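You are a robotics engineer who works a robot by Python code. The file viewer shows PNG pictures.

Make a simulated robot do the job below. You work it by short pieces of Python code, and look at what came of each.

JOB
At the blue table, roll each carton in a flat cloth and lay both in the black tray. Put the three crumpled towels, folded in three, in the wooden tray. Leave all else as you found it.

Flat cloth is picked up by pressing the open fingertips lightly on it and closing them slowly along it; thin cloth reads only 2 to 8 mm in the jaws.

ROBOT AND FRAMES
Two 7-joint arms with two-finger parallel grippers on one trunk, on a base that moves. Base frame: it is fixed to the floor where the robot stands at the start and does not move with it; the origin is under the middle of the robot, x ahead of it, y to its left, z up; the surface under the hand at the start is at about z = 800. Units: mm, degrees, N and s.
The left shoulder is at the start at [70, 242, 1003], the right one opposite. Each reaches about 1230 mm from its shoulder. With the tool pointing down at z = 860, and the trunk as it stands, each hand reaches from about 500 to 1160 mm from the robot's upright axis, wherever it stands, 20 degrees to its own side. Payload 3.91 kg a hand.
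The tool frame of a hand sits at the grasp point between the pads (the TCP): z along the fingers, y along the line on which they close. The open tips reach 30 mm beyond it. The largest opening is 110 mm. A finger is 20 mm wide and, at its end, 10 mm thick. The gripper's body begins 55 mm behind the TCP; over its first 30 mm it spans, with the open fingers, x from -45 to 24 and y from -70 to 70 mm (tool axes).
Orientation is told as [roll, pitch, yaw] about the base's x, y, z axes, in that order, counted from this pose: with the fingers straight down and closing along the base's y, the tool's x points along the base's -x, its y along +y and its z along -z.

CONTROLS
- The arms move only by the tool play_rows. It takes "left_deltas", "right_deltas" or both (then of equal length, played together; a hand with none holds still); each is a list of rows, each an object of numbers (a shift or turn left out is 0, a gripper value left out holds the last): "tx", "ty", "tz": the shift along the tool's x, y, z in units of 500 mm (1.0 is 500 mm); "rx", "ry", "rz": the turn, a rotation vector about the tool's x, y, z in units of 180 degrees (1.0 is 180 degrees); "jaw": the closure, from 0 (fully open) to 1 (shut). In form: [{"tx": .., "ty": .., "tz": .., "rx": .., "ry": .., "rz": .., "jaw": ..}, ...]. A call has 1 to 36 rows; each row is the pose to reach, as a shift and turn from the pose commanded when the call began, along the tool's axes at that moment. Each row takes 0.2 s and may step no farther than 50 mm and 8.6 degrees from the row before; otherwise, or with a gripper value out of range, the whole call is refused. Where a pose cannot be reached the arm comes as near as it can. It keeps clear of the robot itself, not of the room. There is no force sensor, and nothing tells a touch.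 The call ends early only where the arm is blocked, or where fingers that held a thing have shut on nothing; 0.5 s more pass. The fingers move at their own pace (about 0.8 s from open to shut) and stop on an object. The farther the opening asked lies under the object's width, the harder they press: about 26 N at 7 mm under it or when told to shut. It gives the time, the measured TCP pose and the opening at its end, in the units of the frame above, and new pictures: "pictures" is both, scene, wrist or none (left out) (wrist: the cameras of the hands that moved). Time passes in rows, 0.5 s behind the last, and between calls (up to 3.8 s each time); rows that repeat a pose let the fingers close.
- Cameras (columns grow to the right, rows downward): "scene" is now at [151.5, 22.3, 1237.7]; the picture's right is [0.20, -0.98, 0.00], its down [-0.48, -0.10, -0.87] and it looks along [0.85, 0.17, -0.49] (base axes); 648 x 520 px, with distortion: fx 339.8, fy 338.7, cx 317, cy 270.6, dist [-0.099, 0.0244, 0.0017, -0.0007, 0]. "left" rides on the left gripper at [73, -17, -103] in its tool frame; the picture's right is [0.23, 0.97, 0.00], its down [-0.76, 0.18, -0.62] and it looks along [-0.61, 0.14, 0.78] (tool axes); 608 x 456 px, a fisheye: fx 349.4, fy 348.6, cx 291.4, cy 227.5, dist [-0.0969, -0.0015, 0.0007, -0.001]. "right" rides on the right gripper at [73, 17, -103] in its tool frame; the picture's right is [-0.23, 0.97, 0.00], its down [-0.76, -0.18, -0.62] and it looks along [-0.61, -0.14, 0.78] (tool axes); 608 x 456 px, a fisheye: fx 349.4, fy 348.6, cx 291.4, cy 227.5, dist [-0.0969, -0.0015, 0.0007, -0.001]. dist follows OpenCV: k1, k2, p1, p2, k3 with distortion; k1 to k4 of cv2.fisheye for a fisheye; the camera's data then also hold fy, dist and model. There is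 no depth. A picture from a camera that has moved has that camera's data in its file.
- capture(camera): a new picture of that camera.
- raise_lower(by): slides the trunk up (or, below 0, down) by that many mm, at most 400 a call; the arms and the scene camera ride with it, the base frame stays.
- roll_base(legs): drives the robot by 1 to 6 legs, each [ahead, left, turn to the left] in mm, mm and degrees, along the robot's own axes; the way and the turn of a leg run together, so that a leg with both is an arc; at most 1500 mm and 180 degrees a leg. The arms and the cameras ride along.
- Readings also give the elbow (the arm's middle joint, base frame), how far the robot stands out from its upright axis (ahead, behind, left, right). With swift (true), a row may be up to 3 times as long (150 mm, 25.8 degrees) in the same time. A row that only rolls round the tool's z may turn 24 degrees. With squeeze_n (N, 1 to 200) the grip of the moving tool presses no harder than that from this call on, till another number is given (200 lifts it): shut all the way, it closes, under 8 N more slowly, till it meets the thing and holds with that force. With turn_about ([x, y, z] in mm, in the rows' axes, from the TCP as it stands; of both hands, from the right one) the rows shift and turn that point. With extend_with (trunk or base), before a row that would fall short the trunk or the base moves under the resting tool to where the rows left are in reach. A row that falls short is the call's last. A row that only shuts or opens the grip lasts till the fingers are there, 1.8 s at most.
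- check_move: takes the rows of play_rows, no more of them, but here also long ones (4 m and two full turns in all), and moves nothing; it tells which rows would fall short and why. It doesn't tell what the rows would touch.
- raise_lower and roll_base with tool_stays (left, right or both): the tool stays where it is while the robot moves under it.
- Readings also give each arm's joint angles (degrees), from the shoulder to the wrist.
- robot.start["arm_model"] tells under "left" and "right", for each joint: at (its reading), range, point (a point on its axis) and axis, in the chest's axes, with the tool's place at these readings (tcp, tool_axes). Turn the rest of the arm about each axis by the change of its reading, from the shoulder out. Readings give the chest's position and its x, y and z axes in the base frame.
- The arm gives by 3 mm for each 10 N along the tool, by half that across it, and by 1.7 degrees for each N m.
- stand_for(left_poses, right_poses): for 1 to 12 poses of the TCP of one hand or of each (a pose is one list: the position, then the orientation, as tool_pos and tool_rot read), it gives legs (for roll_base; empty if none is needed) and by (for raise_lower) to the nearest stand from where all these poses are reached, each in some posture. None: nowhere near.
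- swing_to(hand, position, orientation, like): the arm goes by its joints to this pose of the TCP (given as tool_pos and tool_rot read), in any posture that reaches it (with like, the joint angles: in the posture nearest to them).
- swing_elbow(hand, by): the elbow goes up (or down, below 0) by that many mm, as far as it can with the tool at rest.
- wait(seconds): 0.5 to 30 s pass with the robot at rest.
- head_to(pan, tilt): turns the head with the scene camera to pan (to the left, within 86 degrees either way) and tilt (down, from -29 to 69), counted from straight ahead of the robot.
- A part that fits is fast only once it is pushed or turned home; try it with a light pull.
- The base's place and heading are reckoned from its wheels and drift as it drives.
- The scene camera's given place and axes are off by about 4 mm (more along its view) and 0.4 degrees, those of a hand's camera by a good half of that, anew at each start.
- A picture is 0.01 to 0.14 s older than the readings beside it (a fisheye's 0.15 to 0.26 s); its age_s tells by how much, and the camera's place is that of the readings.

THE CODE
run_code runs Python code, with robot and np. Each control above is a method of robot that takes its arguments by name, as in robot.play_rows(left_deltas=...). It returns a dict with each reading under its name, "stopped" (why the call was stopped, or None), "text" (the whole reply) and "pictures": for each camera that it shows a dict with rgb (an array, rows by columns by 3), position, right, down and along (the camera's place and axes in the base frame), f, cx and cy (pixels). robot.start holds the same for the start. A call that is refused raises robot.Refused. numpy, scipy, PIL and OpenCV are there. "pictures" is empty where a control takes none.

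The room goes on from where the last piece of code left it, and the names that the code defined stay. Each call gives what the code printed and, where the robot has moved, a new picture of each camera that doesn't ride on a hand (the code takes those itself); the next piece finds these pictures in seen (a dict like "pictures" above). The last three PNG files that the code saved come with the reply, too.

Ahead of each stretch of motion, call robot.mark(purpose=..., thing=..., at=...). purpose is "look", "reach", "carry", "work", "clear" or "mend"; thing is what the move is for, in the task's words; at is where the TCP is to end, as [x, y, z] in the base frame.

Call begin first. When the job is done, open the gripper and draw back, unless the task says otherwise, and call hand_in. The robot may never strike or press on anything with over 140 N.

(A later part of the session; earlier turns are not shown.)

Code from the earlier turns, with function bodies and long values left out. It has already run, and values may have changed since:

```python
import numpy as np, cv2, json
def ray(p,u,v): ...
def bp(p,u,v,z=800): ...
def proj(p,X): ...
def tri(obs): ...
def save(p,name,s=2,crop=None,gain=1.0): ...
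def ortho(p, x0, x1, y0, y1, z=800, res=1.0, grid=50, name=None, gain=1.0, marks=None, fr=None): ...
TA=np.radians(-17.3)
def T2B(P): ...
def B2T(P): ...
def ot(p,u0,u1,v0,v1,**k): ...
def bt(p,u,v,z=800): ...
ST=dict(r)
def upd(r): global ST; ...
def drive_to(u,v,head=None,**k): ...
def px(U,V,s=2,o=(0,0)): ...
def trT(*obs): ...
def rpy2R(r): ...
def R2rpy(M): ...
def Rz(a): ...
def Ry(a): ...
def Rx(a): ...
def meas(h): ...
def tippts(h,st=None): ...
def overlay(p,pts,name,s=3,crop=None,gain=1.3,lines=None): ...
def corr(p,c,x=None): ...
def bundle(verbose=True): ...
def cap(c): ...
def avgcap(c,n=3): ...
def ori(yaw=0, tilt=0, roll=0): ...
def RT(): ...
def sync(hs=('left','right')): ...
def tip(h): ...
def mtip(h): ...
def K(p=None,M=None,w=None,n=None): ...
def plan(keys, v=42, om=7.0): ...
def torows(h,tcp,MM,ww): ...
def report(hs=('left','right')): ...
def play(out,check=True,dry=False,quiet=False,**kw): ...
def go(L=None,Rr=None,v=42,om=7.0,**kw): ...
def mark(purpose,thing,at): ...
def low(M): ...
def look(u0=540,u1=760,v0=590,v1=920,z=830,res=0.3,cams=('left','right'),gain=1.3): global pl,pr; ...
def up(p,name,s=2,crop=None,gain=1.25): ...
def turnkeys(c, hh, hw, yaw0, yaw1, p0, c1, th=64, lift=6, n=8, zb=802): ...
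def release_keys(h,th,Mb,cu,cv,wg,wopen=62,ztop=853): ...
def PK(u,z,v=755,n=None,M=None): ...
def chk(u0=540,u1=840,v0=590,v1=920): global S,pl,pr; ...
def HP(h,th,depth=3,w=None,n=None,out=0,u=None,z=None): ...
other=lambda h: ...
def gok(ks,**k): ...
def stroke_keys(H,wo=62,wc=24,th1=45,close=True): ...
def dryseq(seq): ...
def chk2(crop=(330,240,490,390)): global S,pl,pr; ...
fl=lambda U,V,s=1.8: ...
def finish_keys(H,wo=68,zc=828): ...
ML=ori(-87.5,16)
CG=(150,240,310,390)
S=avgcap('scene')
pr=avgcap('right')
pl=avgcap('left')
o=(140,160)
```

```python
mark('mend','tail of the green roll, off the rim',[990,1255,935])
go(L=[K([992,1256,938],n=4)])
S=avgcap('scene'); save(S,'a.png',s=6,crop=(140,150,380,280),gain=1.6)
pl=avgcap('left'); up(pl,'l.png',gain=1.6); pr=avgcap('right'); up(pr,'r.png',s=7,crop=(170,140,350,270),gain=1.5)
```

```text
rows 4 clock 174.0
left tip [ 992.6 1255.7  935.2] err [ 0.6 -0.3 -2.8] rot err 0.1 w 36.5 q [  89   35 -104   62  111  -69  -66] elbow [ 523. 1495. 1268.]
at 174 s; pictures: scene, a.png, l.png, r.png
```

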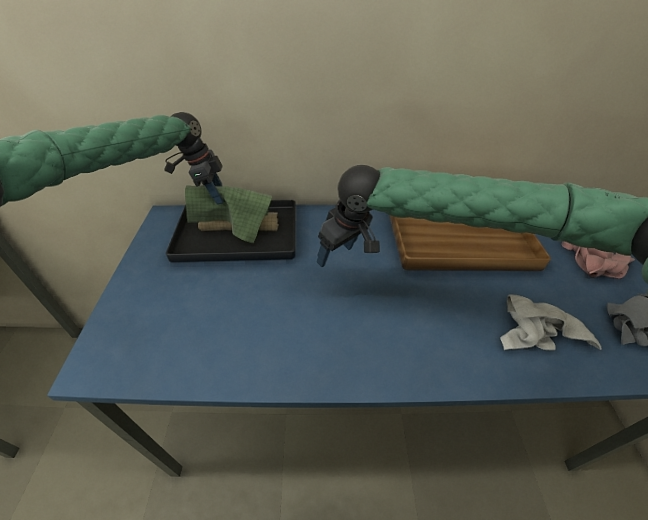

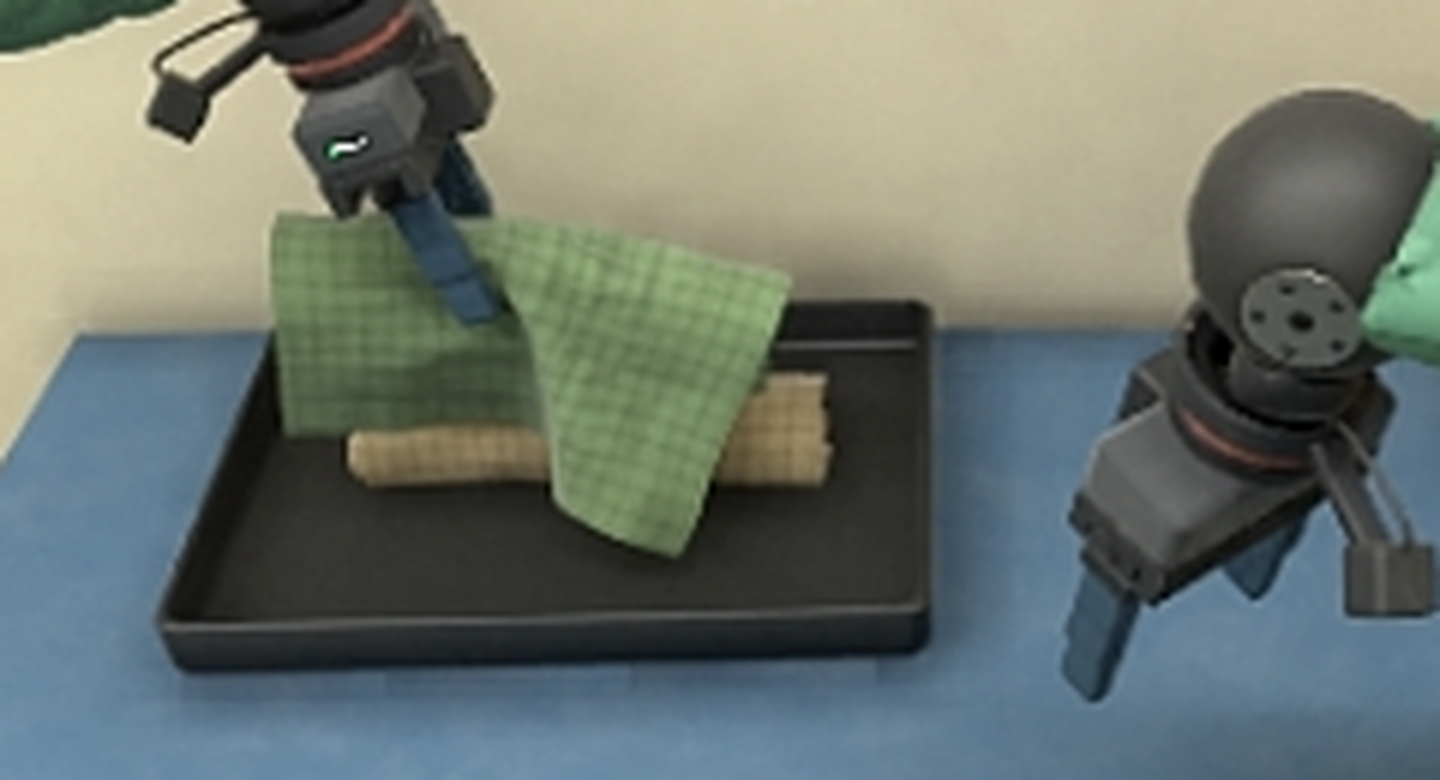

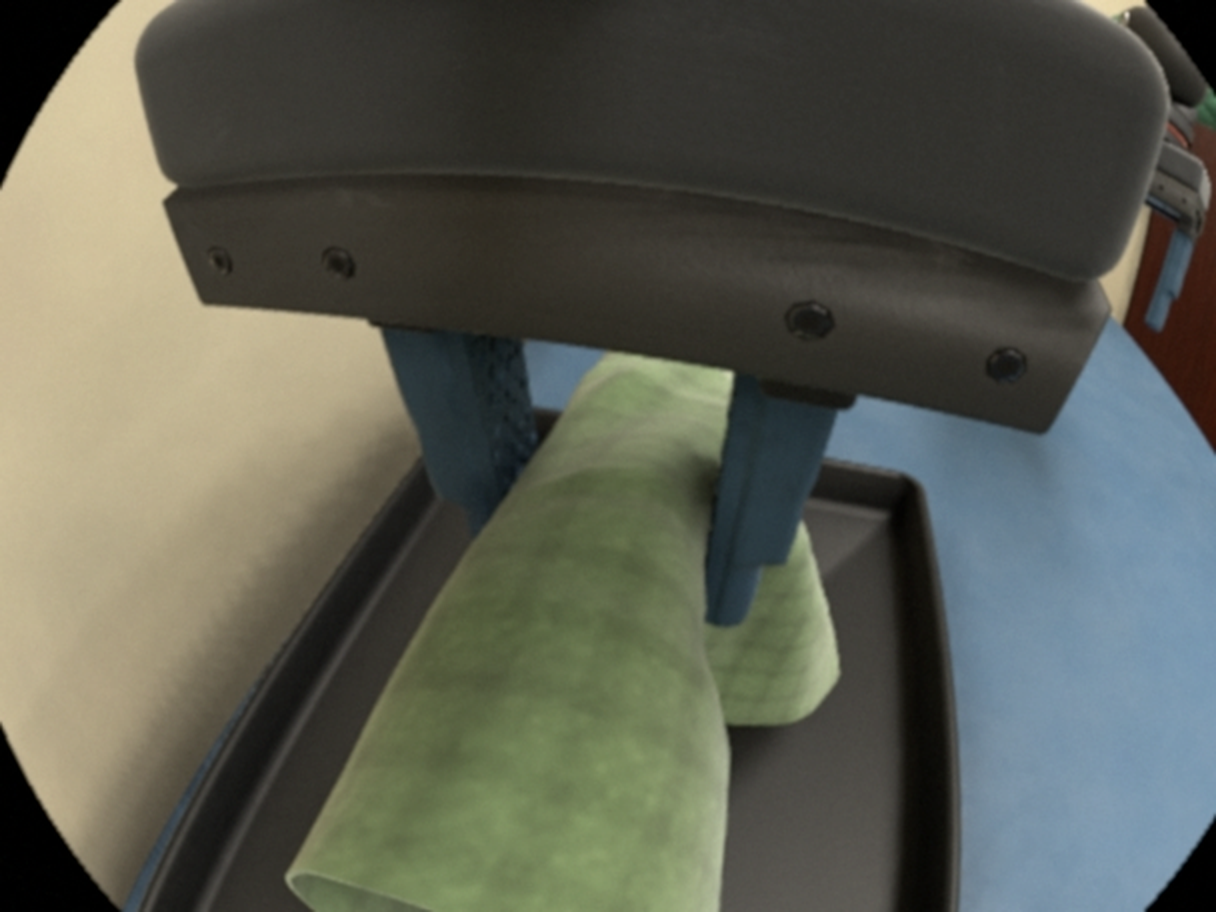

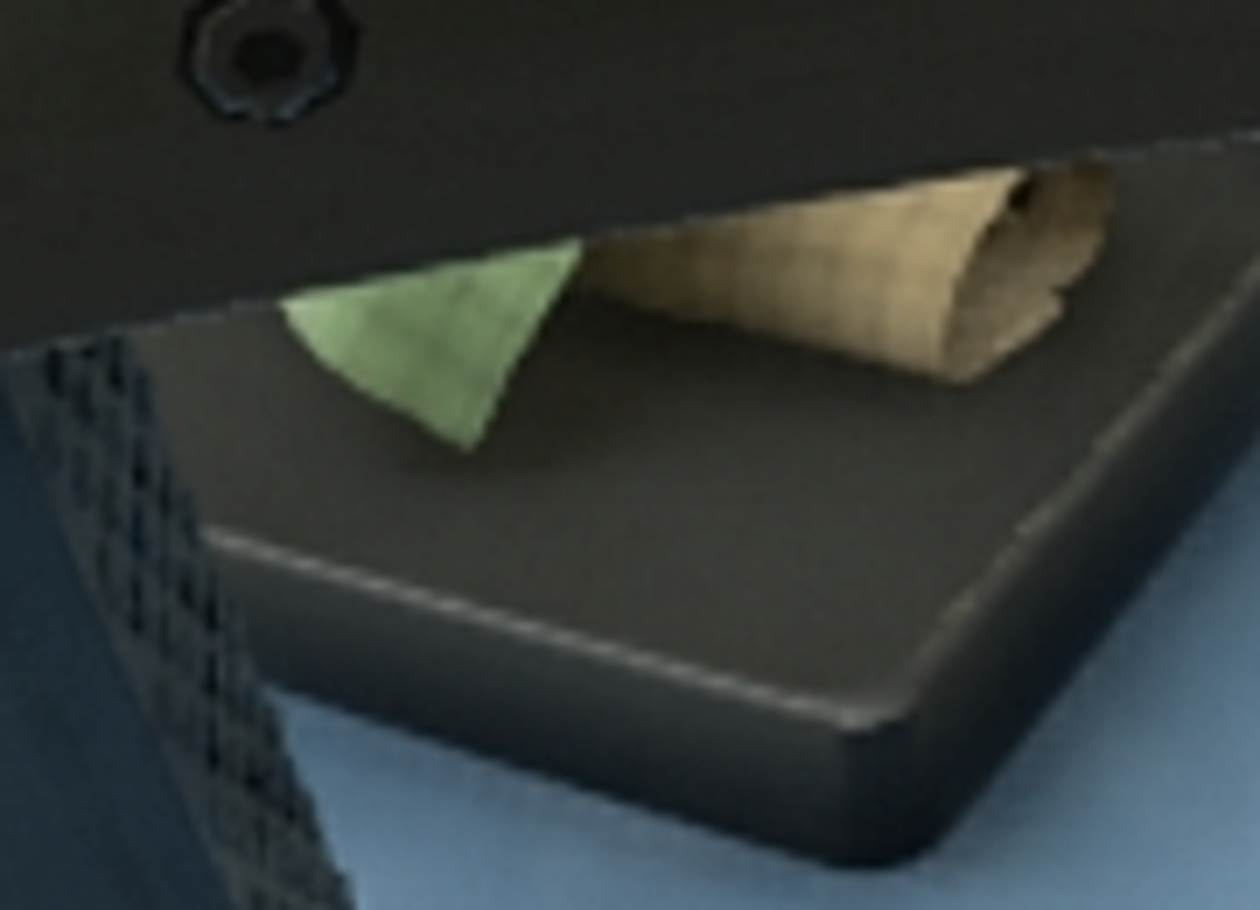

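```python
mark('carry','green roll into the black tray',[932,1250,826])
ML2=ori(-87.5,22)
go(L=[K([1028,1256,932],ML2,n=3),K([1003,1255,908],n=2),K([967,1253,876],n=3),K([943,1251,847],n=2),K([932,1250,829],ori(-87.5,20),n=2)])
S=avgcap('scene'); save(S,'a.png',s=6,crop=(140,150,380,280),gain=1.6)
pl=avgcap('left'); up(pl,'l.png',gain=1.6); pr=avgcap('right'); up(pr,'r.png',s=7,crop=(170,140,350,270),gain=1.5)
```

```text
rows 12 clock 177.4
left tip [ 932.7 1250.7  827.4] err [ 0.7  0.7 -1.6] rot err 0.1 w 36.5 q [  83   39 -106   70  111  -59  -66] elbow [ 496. 1529. 1220.]
at 177 s; pictures: scene, a.png, l.png, r.png
```

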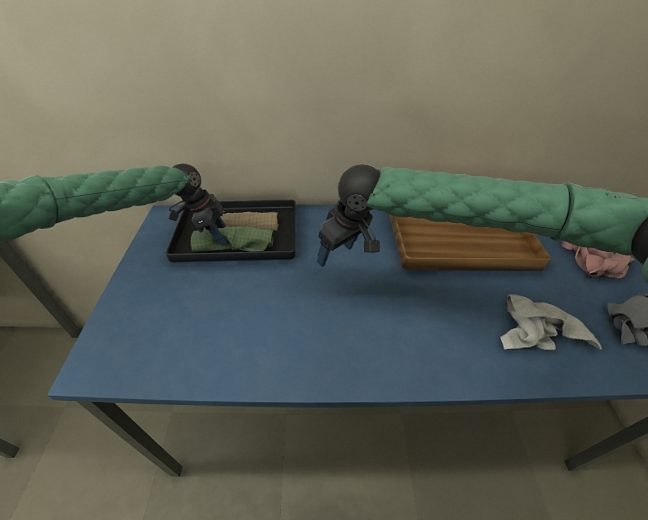

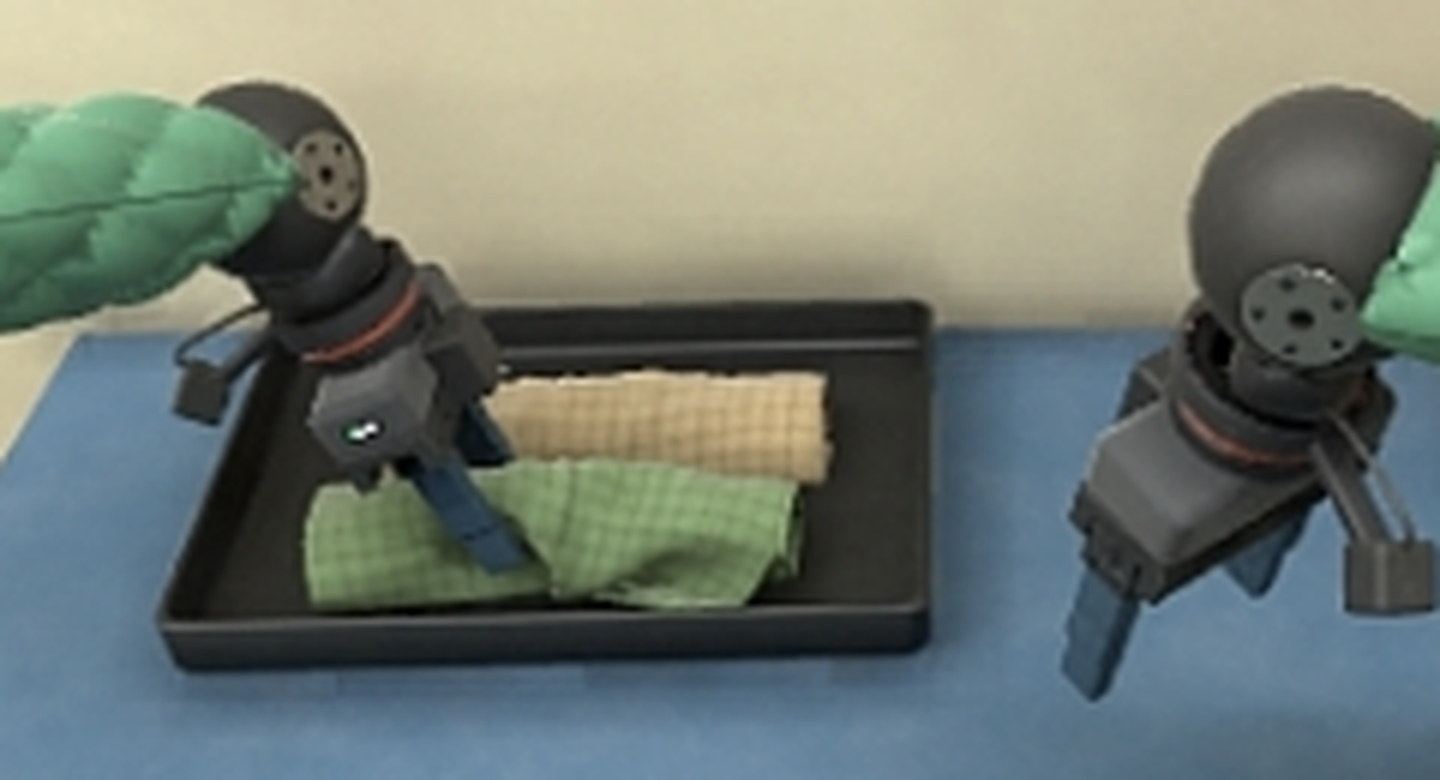

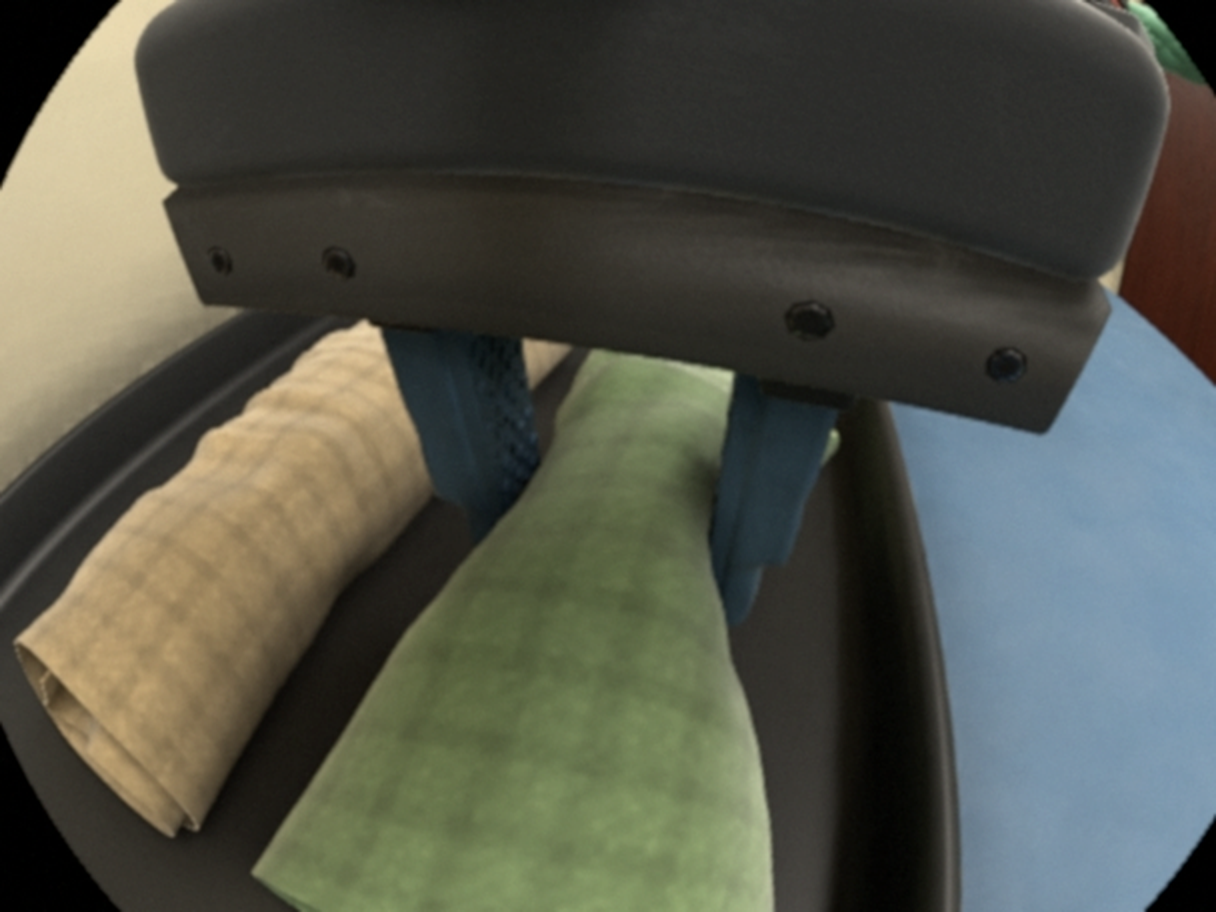

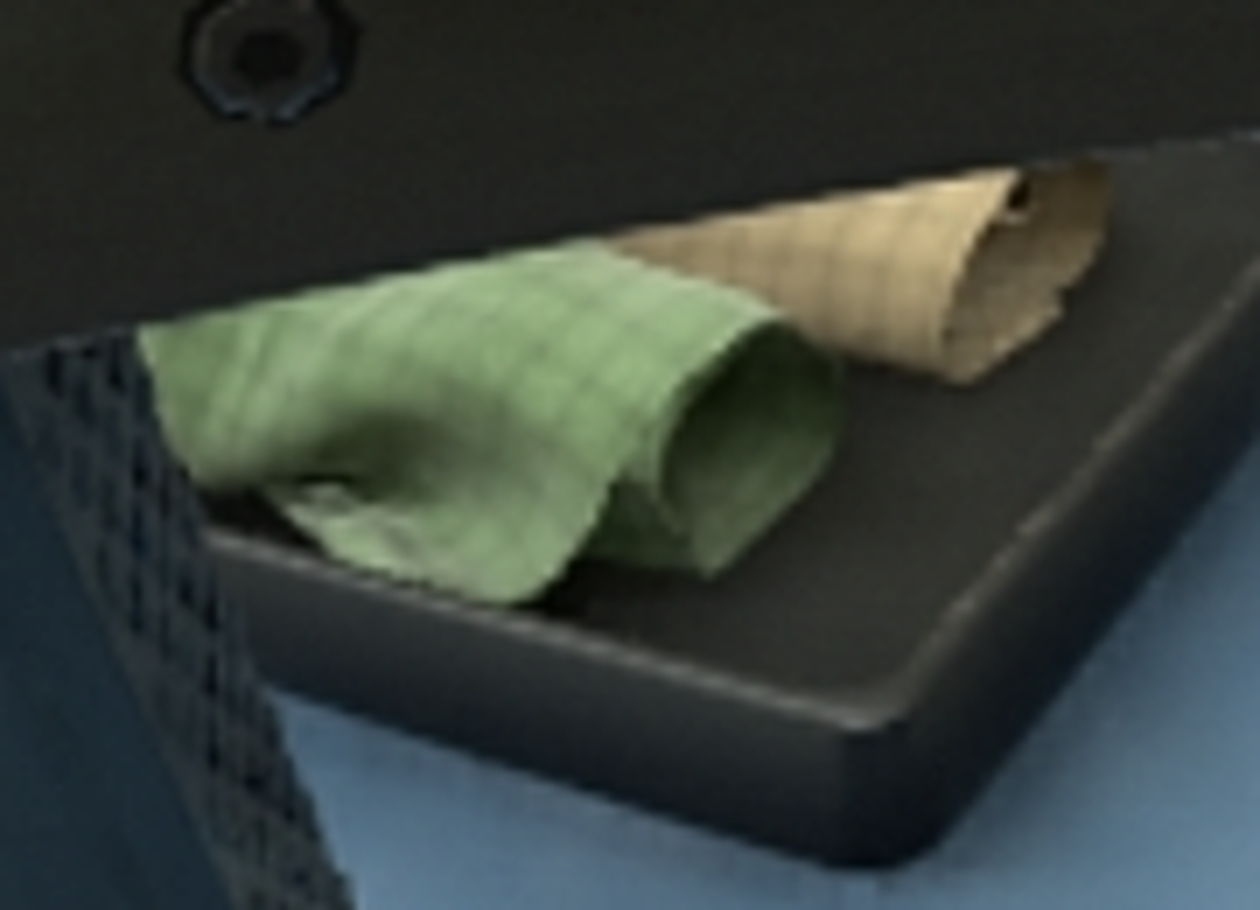

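```python
mark('mend','tail of the green roll, tuck it under',[932,1250,826])
go(L=[K([945,1251,890],Ry(-8)@ML2,n=3),K([1005,1254,972],Ry(-20)@ML2),K([1072,1256,978],Ry(-28)@ML2,n=3),K([1074,1256,940],Ry(-28)@ML2,n=3)])
S=avgcap('scene'); save(S,'a.png',s=6,crop=(140,140,380,270),gain=1.6)
pl=avgcap('left'); up(pl,'l.png',gain=1.6)
```

```text
rows 12 clock 180.4
left tip [1074.2 1256.3  937.1] err [ 0.2  0.3 -2.9] rot err 0.2 w 36.5 q [ 85  37 -99  64 104 -42 -74] elbow [ 508. 1514. 1238.]
at 180 s; pictures: scene, a.png, l.png
```

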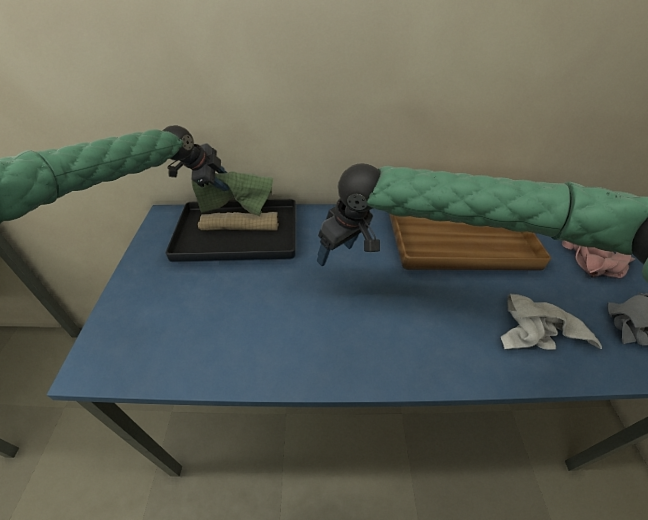

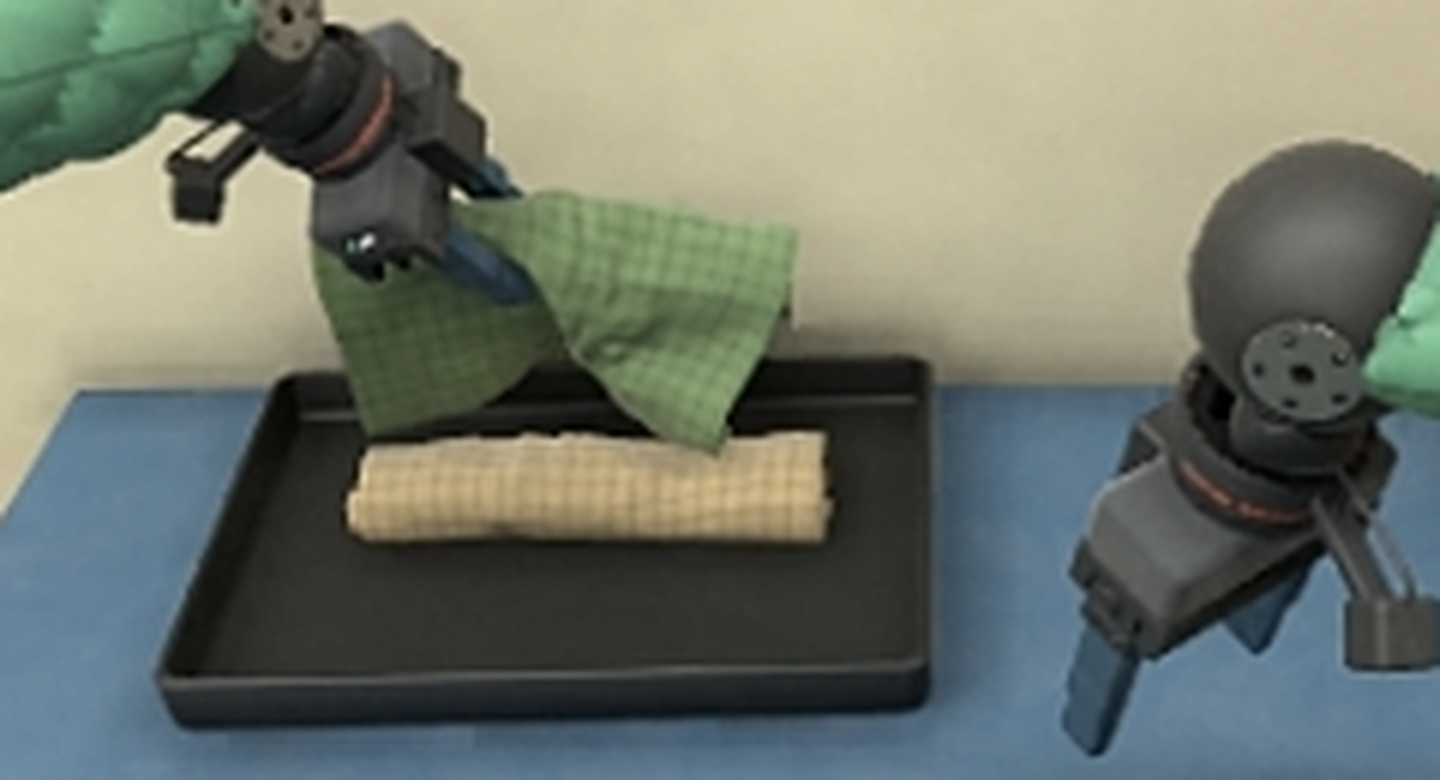

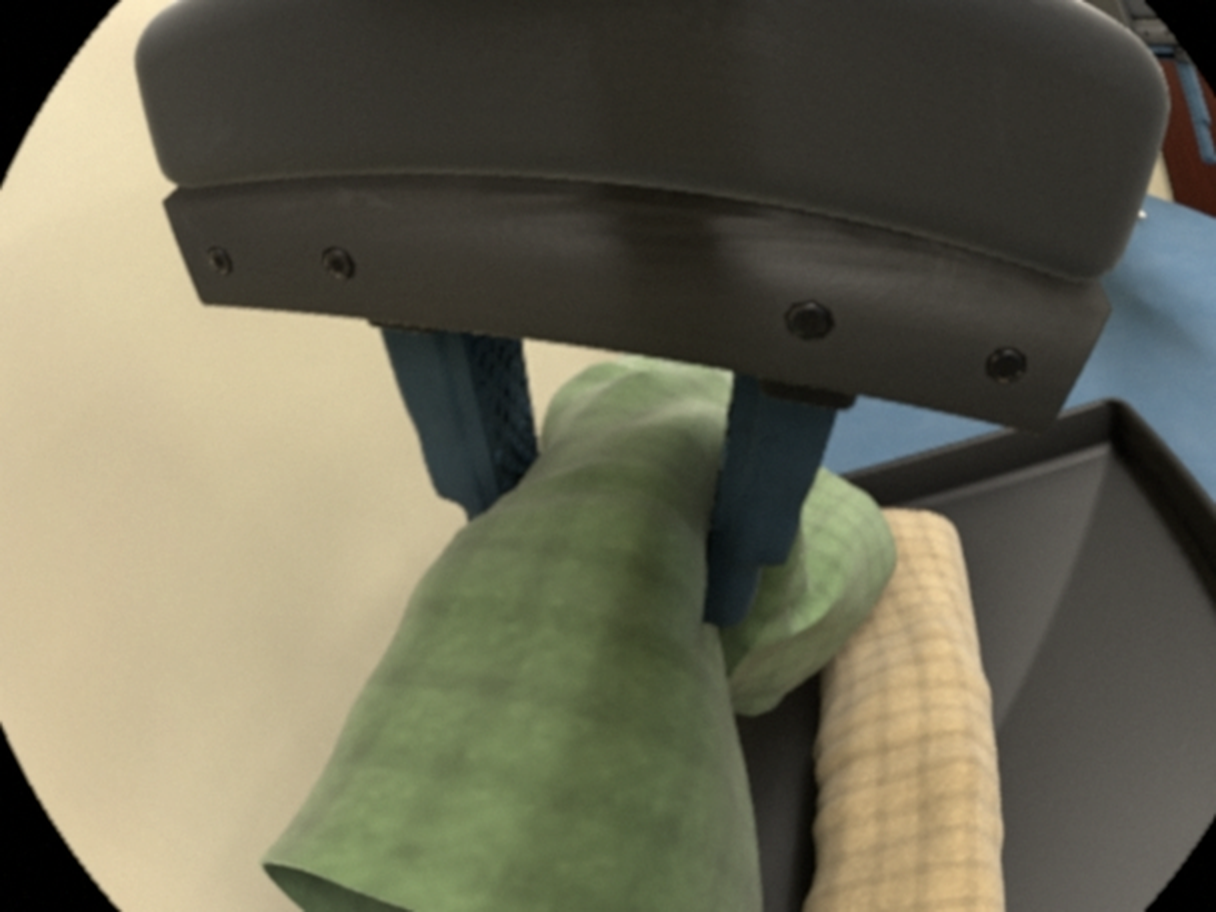

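```python
go(L=[K([1058,1256,915],Ry(-28)@ML2,n=2),K([1010,1255,892],Ry(-26)@ML2,n=3),K([965,1253,866],Ry(-18)@ML2,n=3),K([940,1251,845],Ry(-8)@ML2,n=2),K([931,1250,828],ori(-87.5,20),n=2)])
S=avgcap('scene'); save(S,'a.png',s=6,crop=(140,150,380,280),gain=1.6)
pl=avgcap('left'); up(pl,'l.png',gain=1.6); pr=avgcap('right'); up(pr,'r.png',s=7,crop=(170,140,350,270),gain=1.5)
```

```text
rows 12 clock 183.3
left tip [ 931.5 1250.2  826.9] err [ 0.5  0.2 -1.1] rot err 0.1 w 36.5 q [  83   39 -105   70  111  -59  -66] elbow [ 494. 1530. 1218.]
at 183 s; pictures: scene, a.png, l.png, r.png
```

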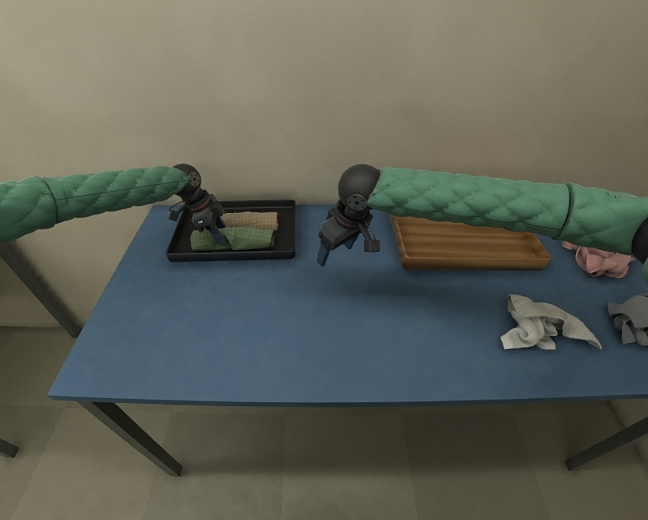

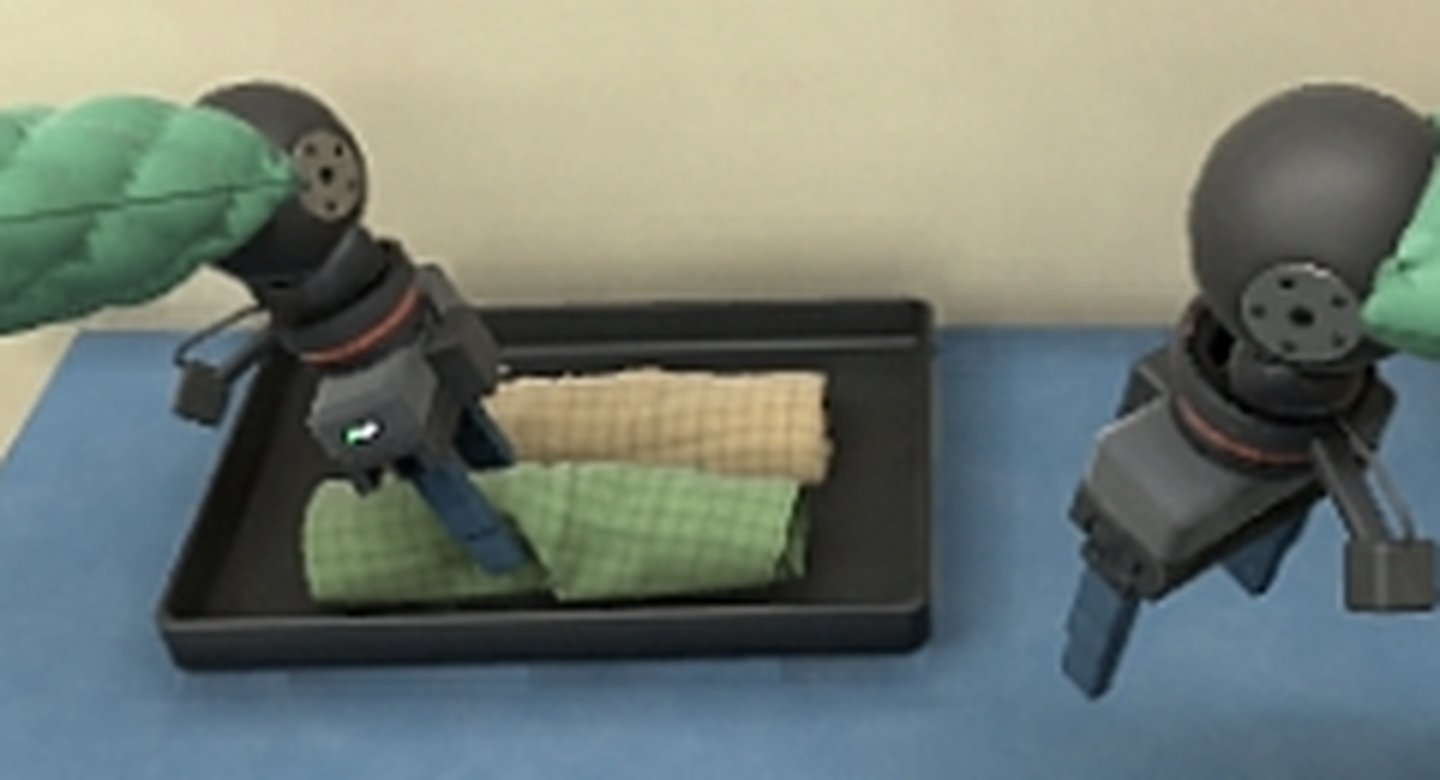

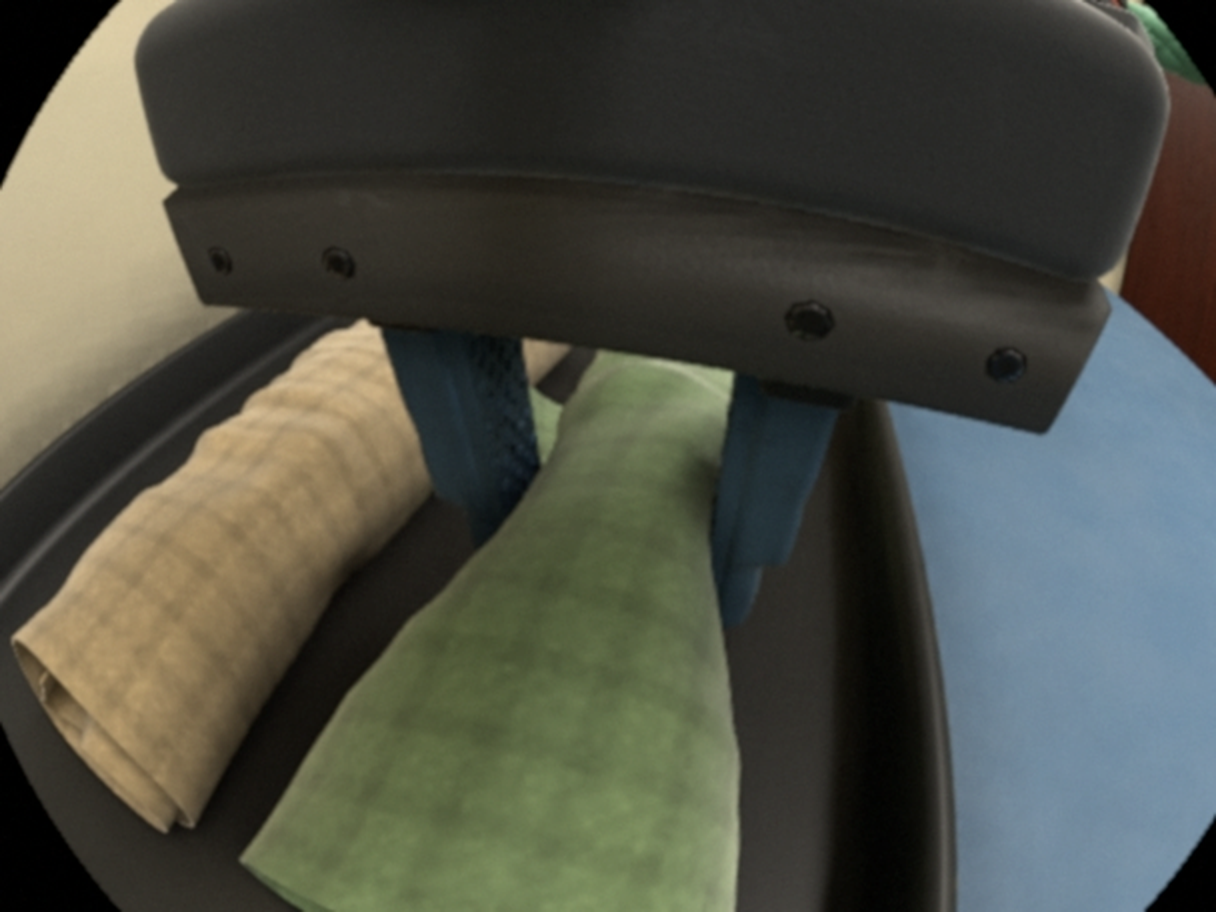

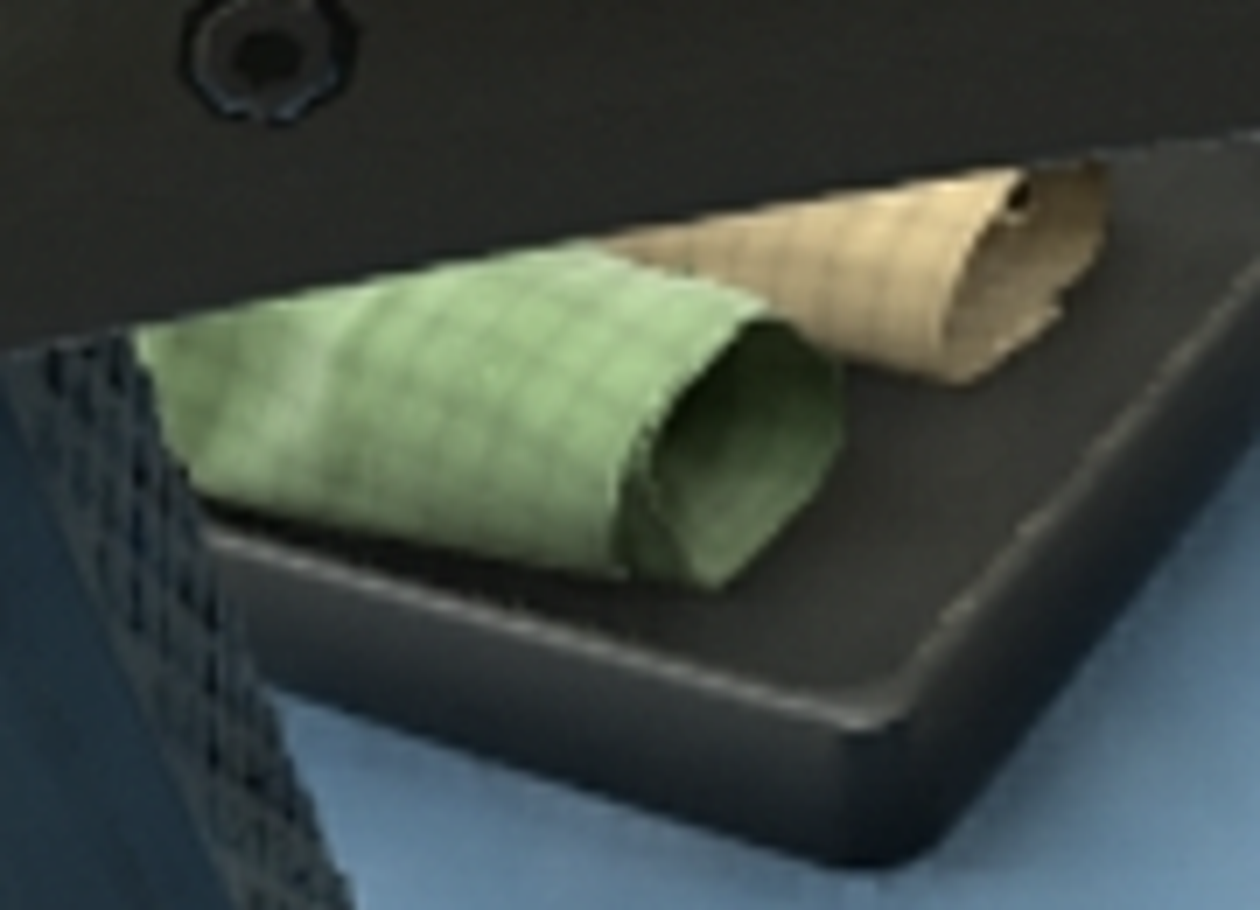

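```python
mark('clear','green roll',[800,1290,960])
go(L=[K([931,1250,826],None,30,n=1),K(w=66,n=4),K([930,1268,890],None,68,n=3),K([860,1290,955],ori(-55,14),70),K([790,1295,965],ori(-25,14),70)])
S=avgcap('scene'); save(S,'a.png',s=6,crop=(140,160,380,290),gain=1.6)
pl=avgcap('left'); up(pl,'l.png',gain=1.6); pr=avgcap('right'); up(pr,'r.png',s=7,crop=(170,140,350,270),gain=1.5)
```

```text
rows 18 clock 187.6
left tip [ 790.4 1295.5  962.6] err [ 0.4  0.5 -2.4] rot err 0.2 w 68.9 q [ 104   56 -118  106   86  -58   26] elbow [ 384. 1642. 1341.]
at 188 s; pictures: scene, a.png, l.png, r.png
```

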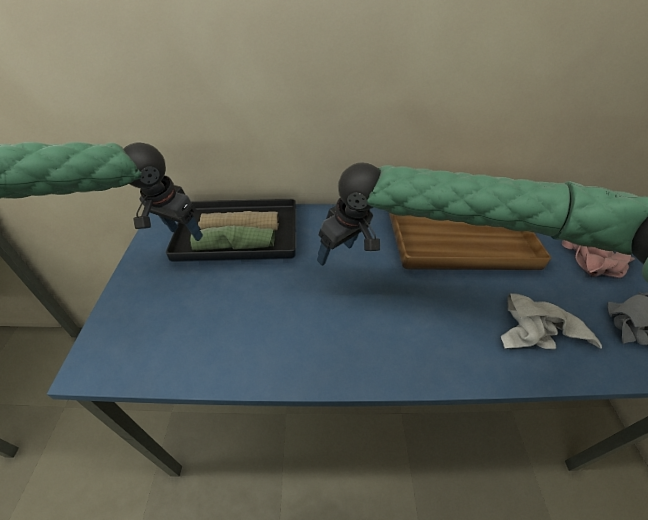

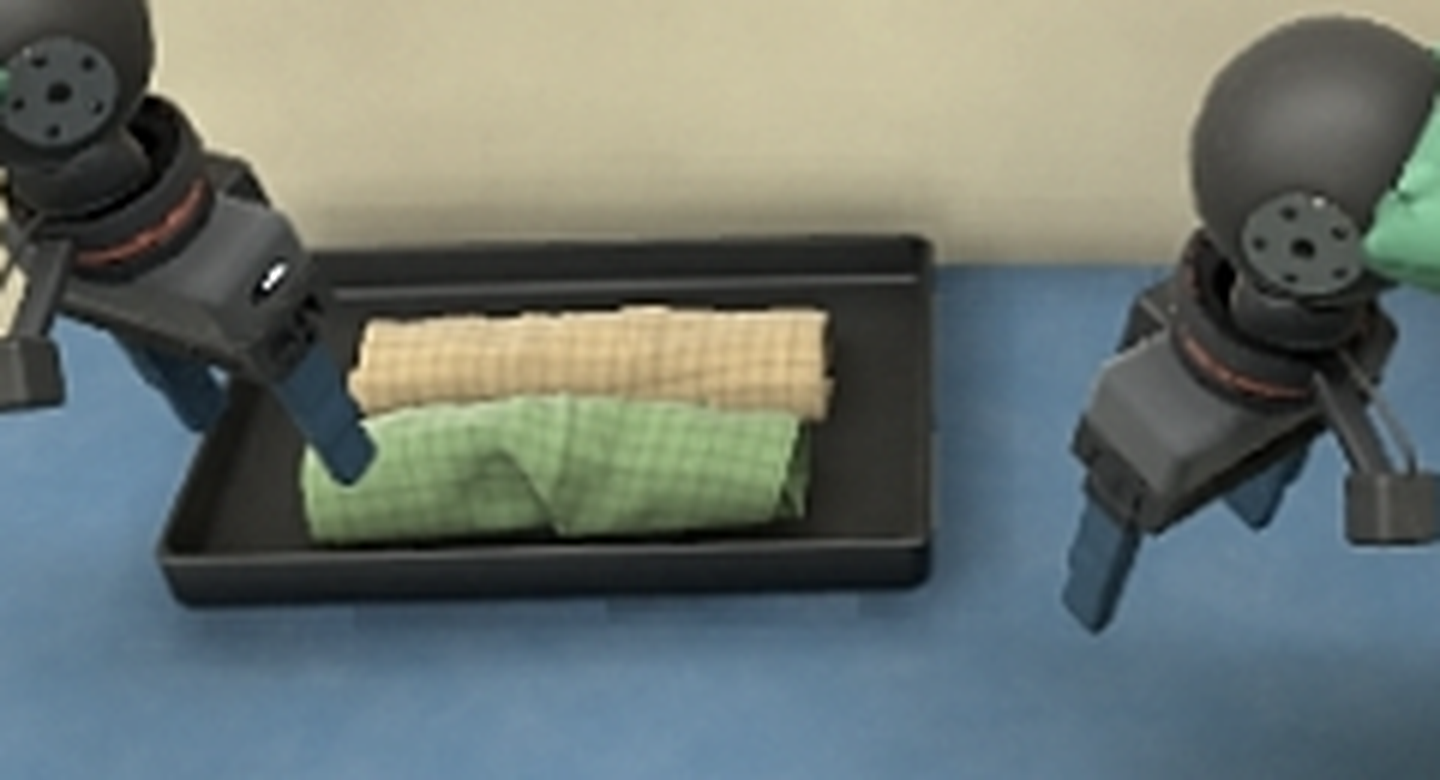

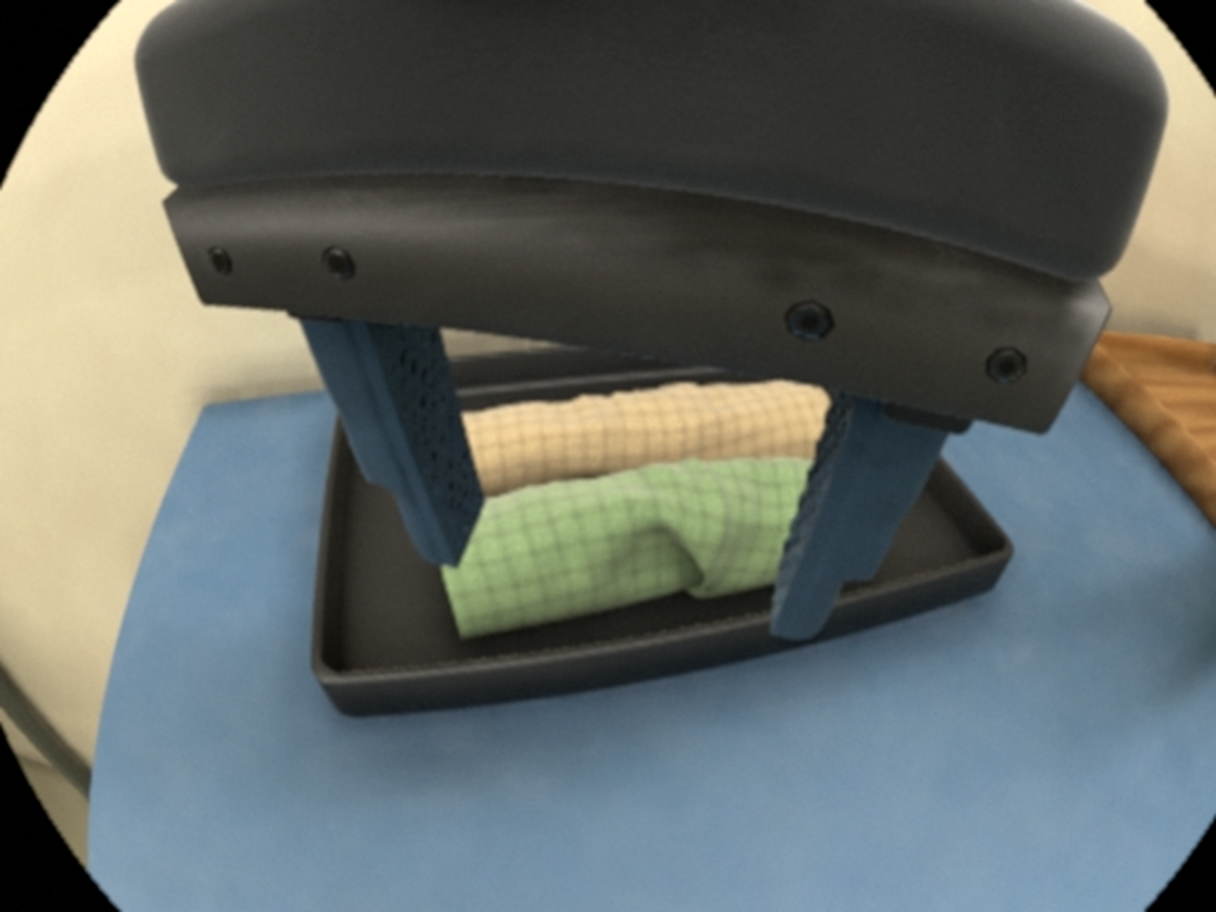

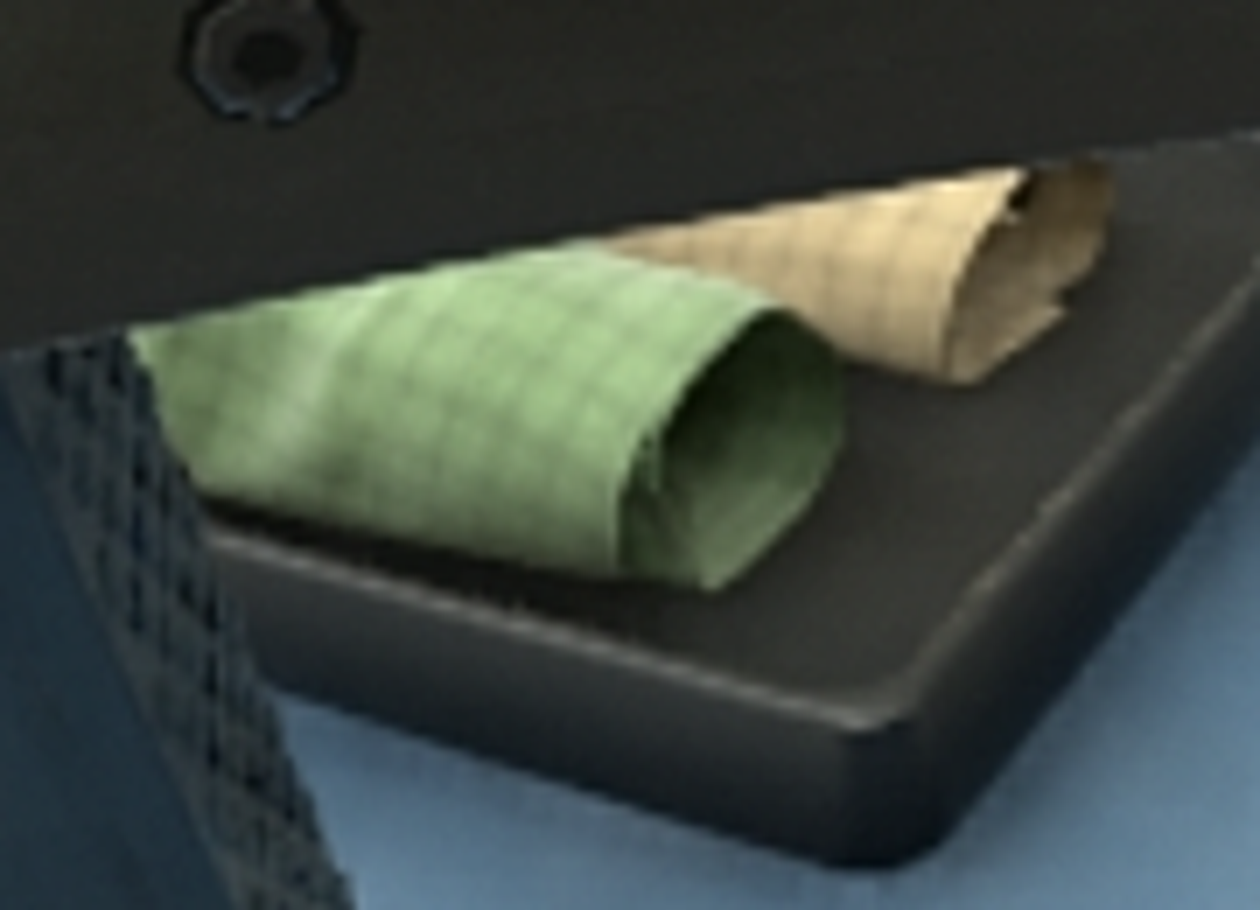

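```python
mark('reach','crumpled towels (stand in front of them)',[715,545,945])
r=drive_to(-25,590)
r=upd(robot.head_to(pan=-8,tilt=54))
sync(); report(); print(ST['robot x, y, heading'],B2T(ST['robot x, y, heading'][:2]))
S=avgcap('scene'); ot(S,400,1180,-160,1100,z=802,res=1.0,grid=50,name='a.png',gain=1.3)
pr=avgcap('right'); up(pr,'r.png'); pl=avgcap('left'); up(pl,'l.png')
```

```text
leg [ -23.1 -379.3   -0.6]
left tip [772.3 910.5 963.2] err [0. 0. 0.] rot err 0.0 w 68.9 q [ 104   56 -118  106   86  -58   26] elbow [ 370. 1262. 1341.]
right tip [718.8 546.6 944.8] err [0. 0. 0.] rot err 0.0 w 78.7 q [ 80  39 -91 111  71 -72  33] elbow [ 480.   40. 1205.]
[147.8, 571.8, -17.1] [-28.92530683 589.88423154]
at 192 s; pictures: scene, a.png, r.png, l.png
```

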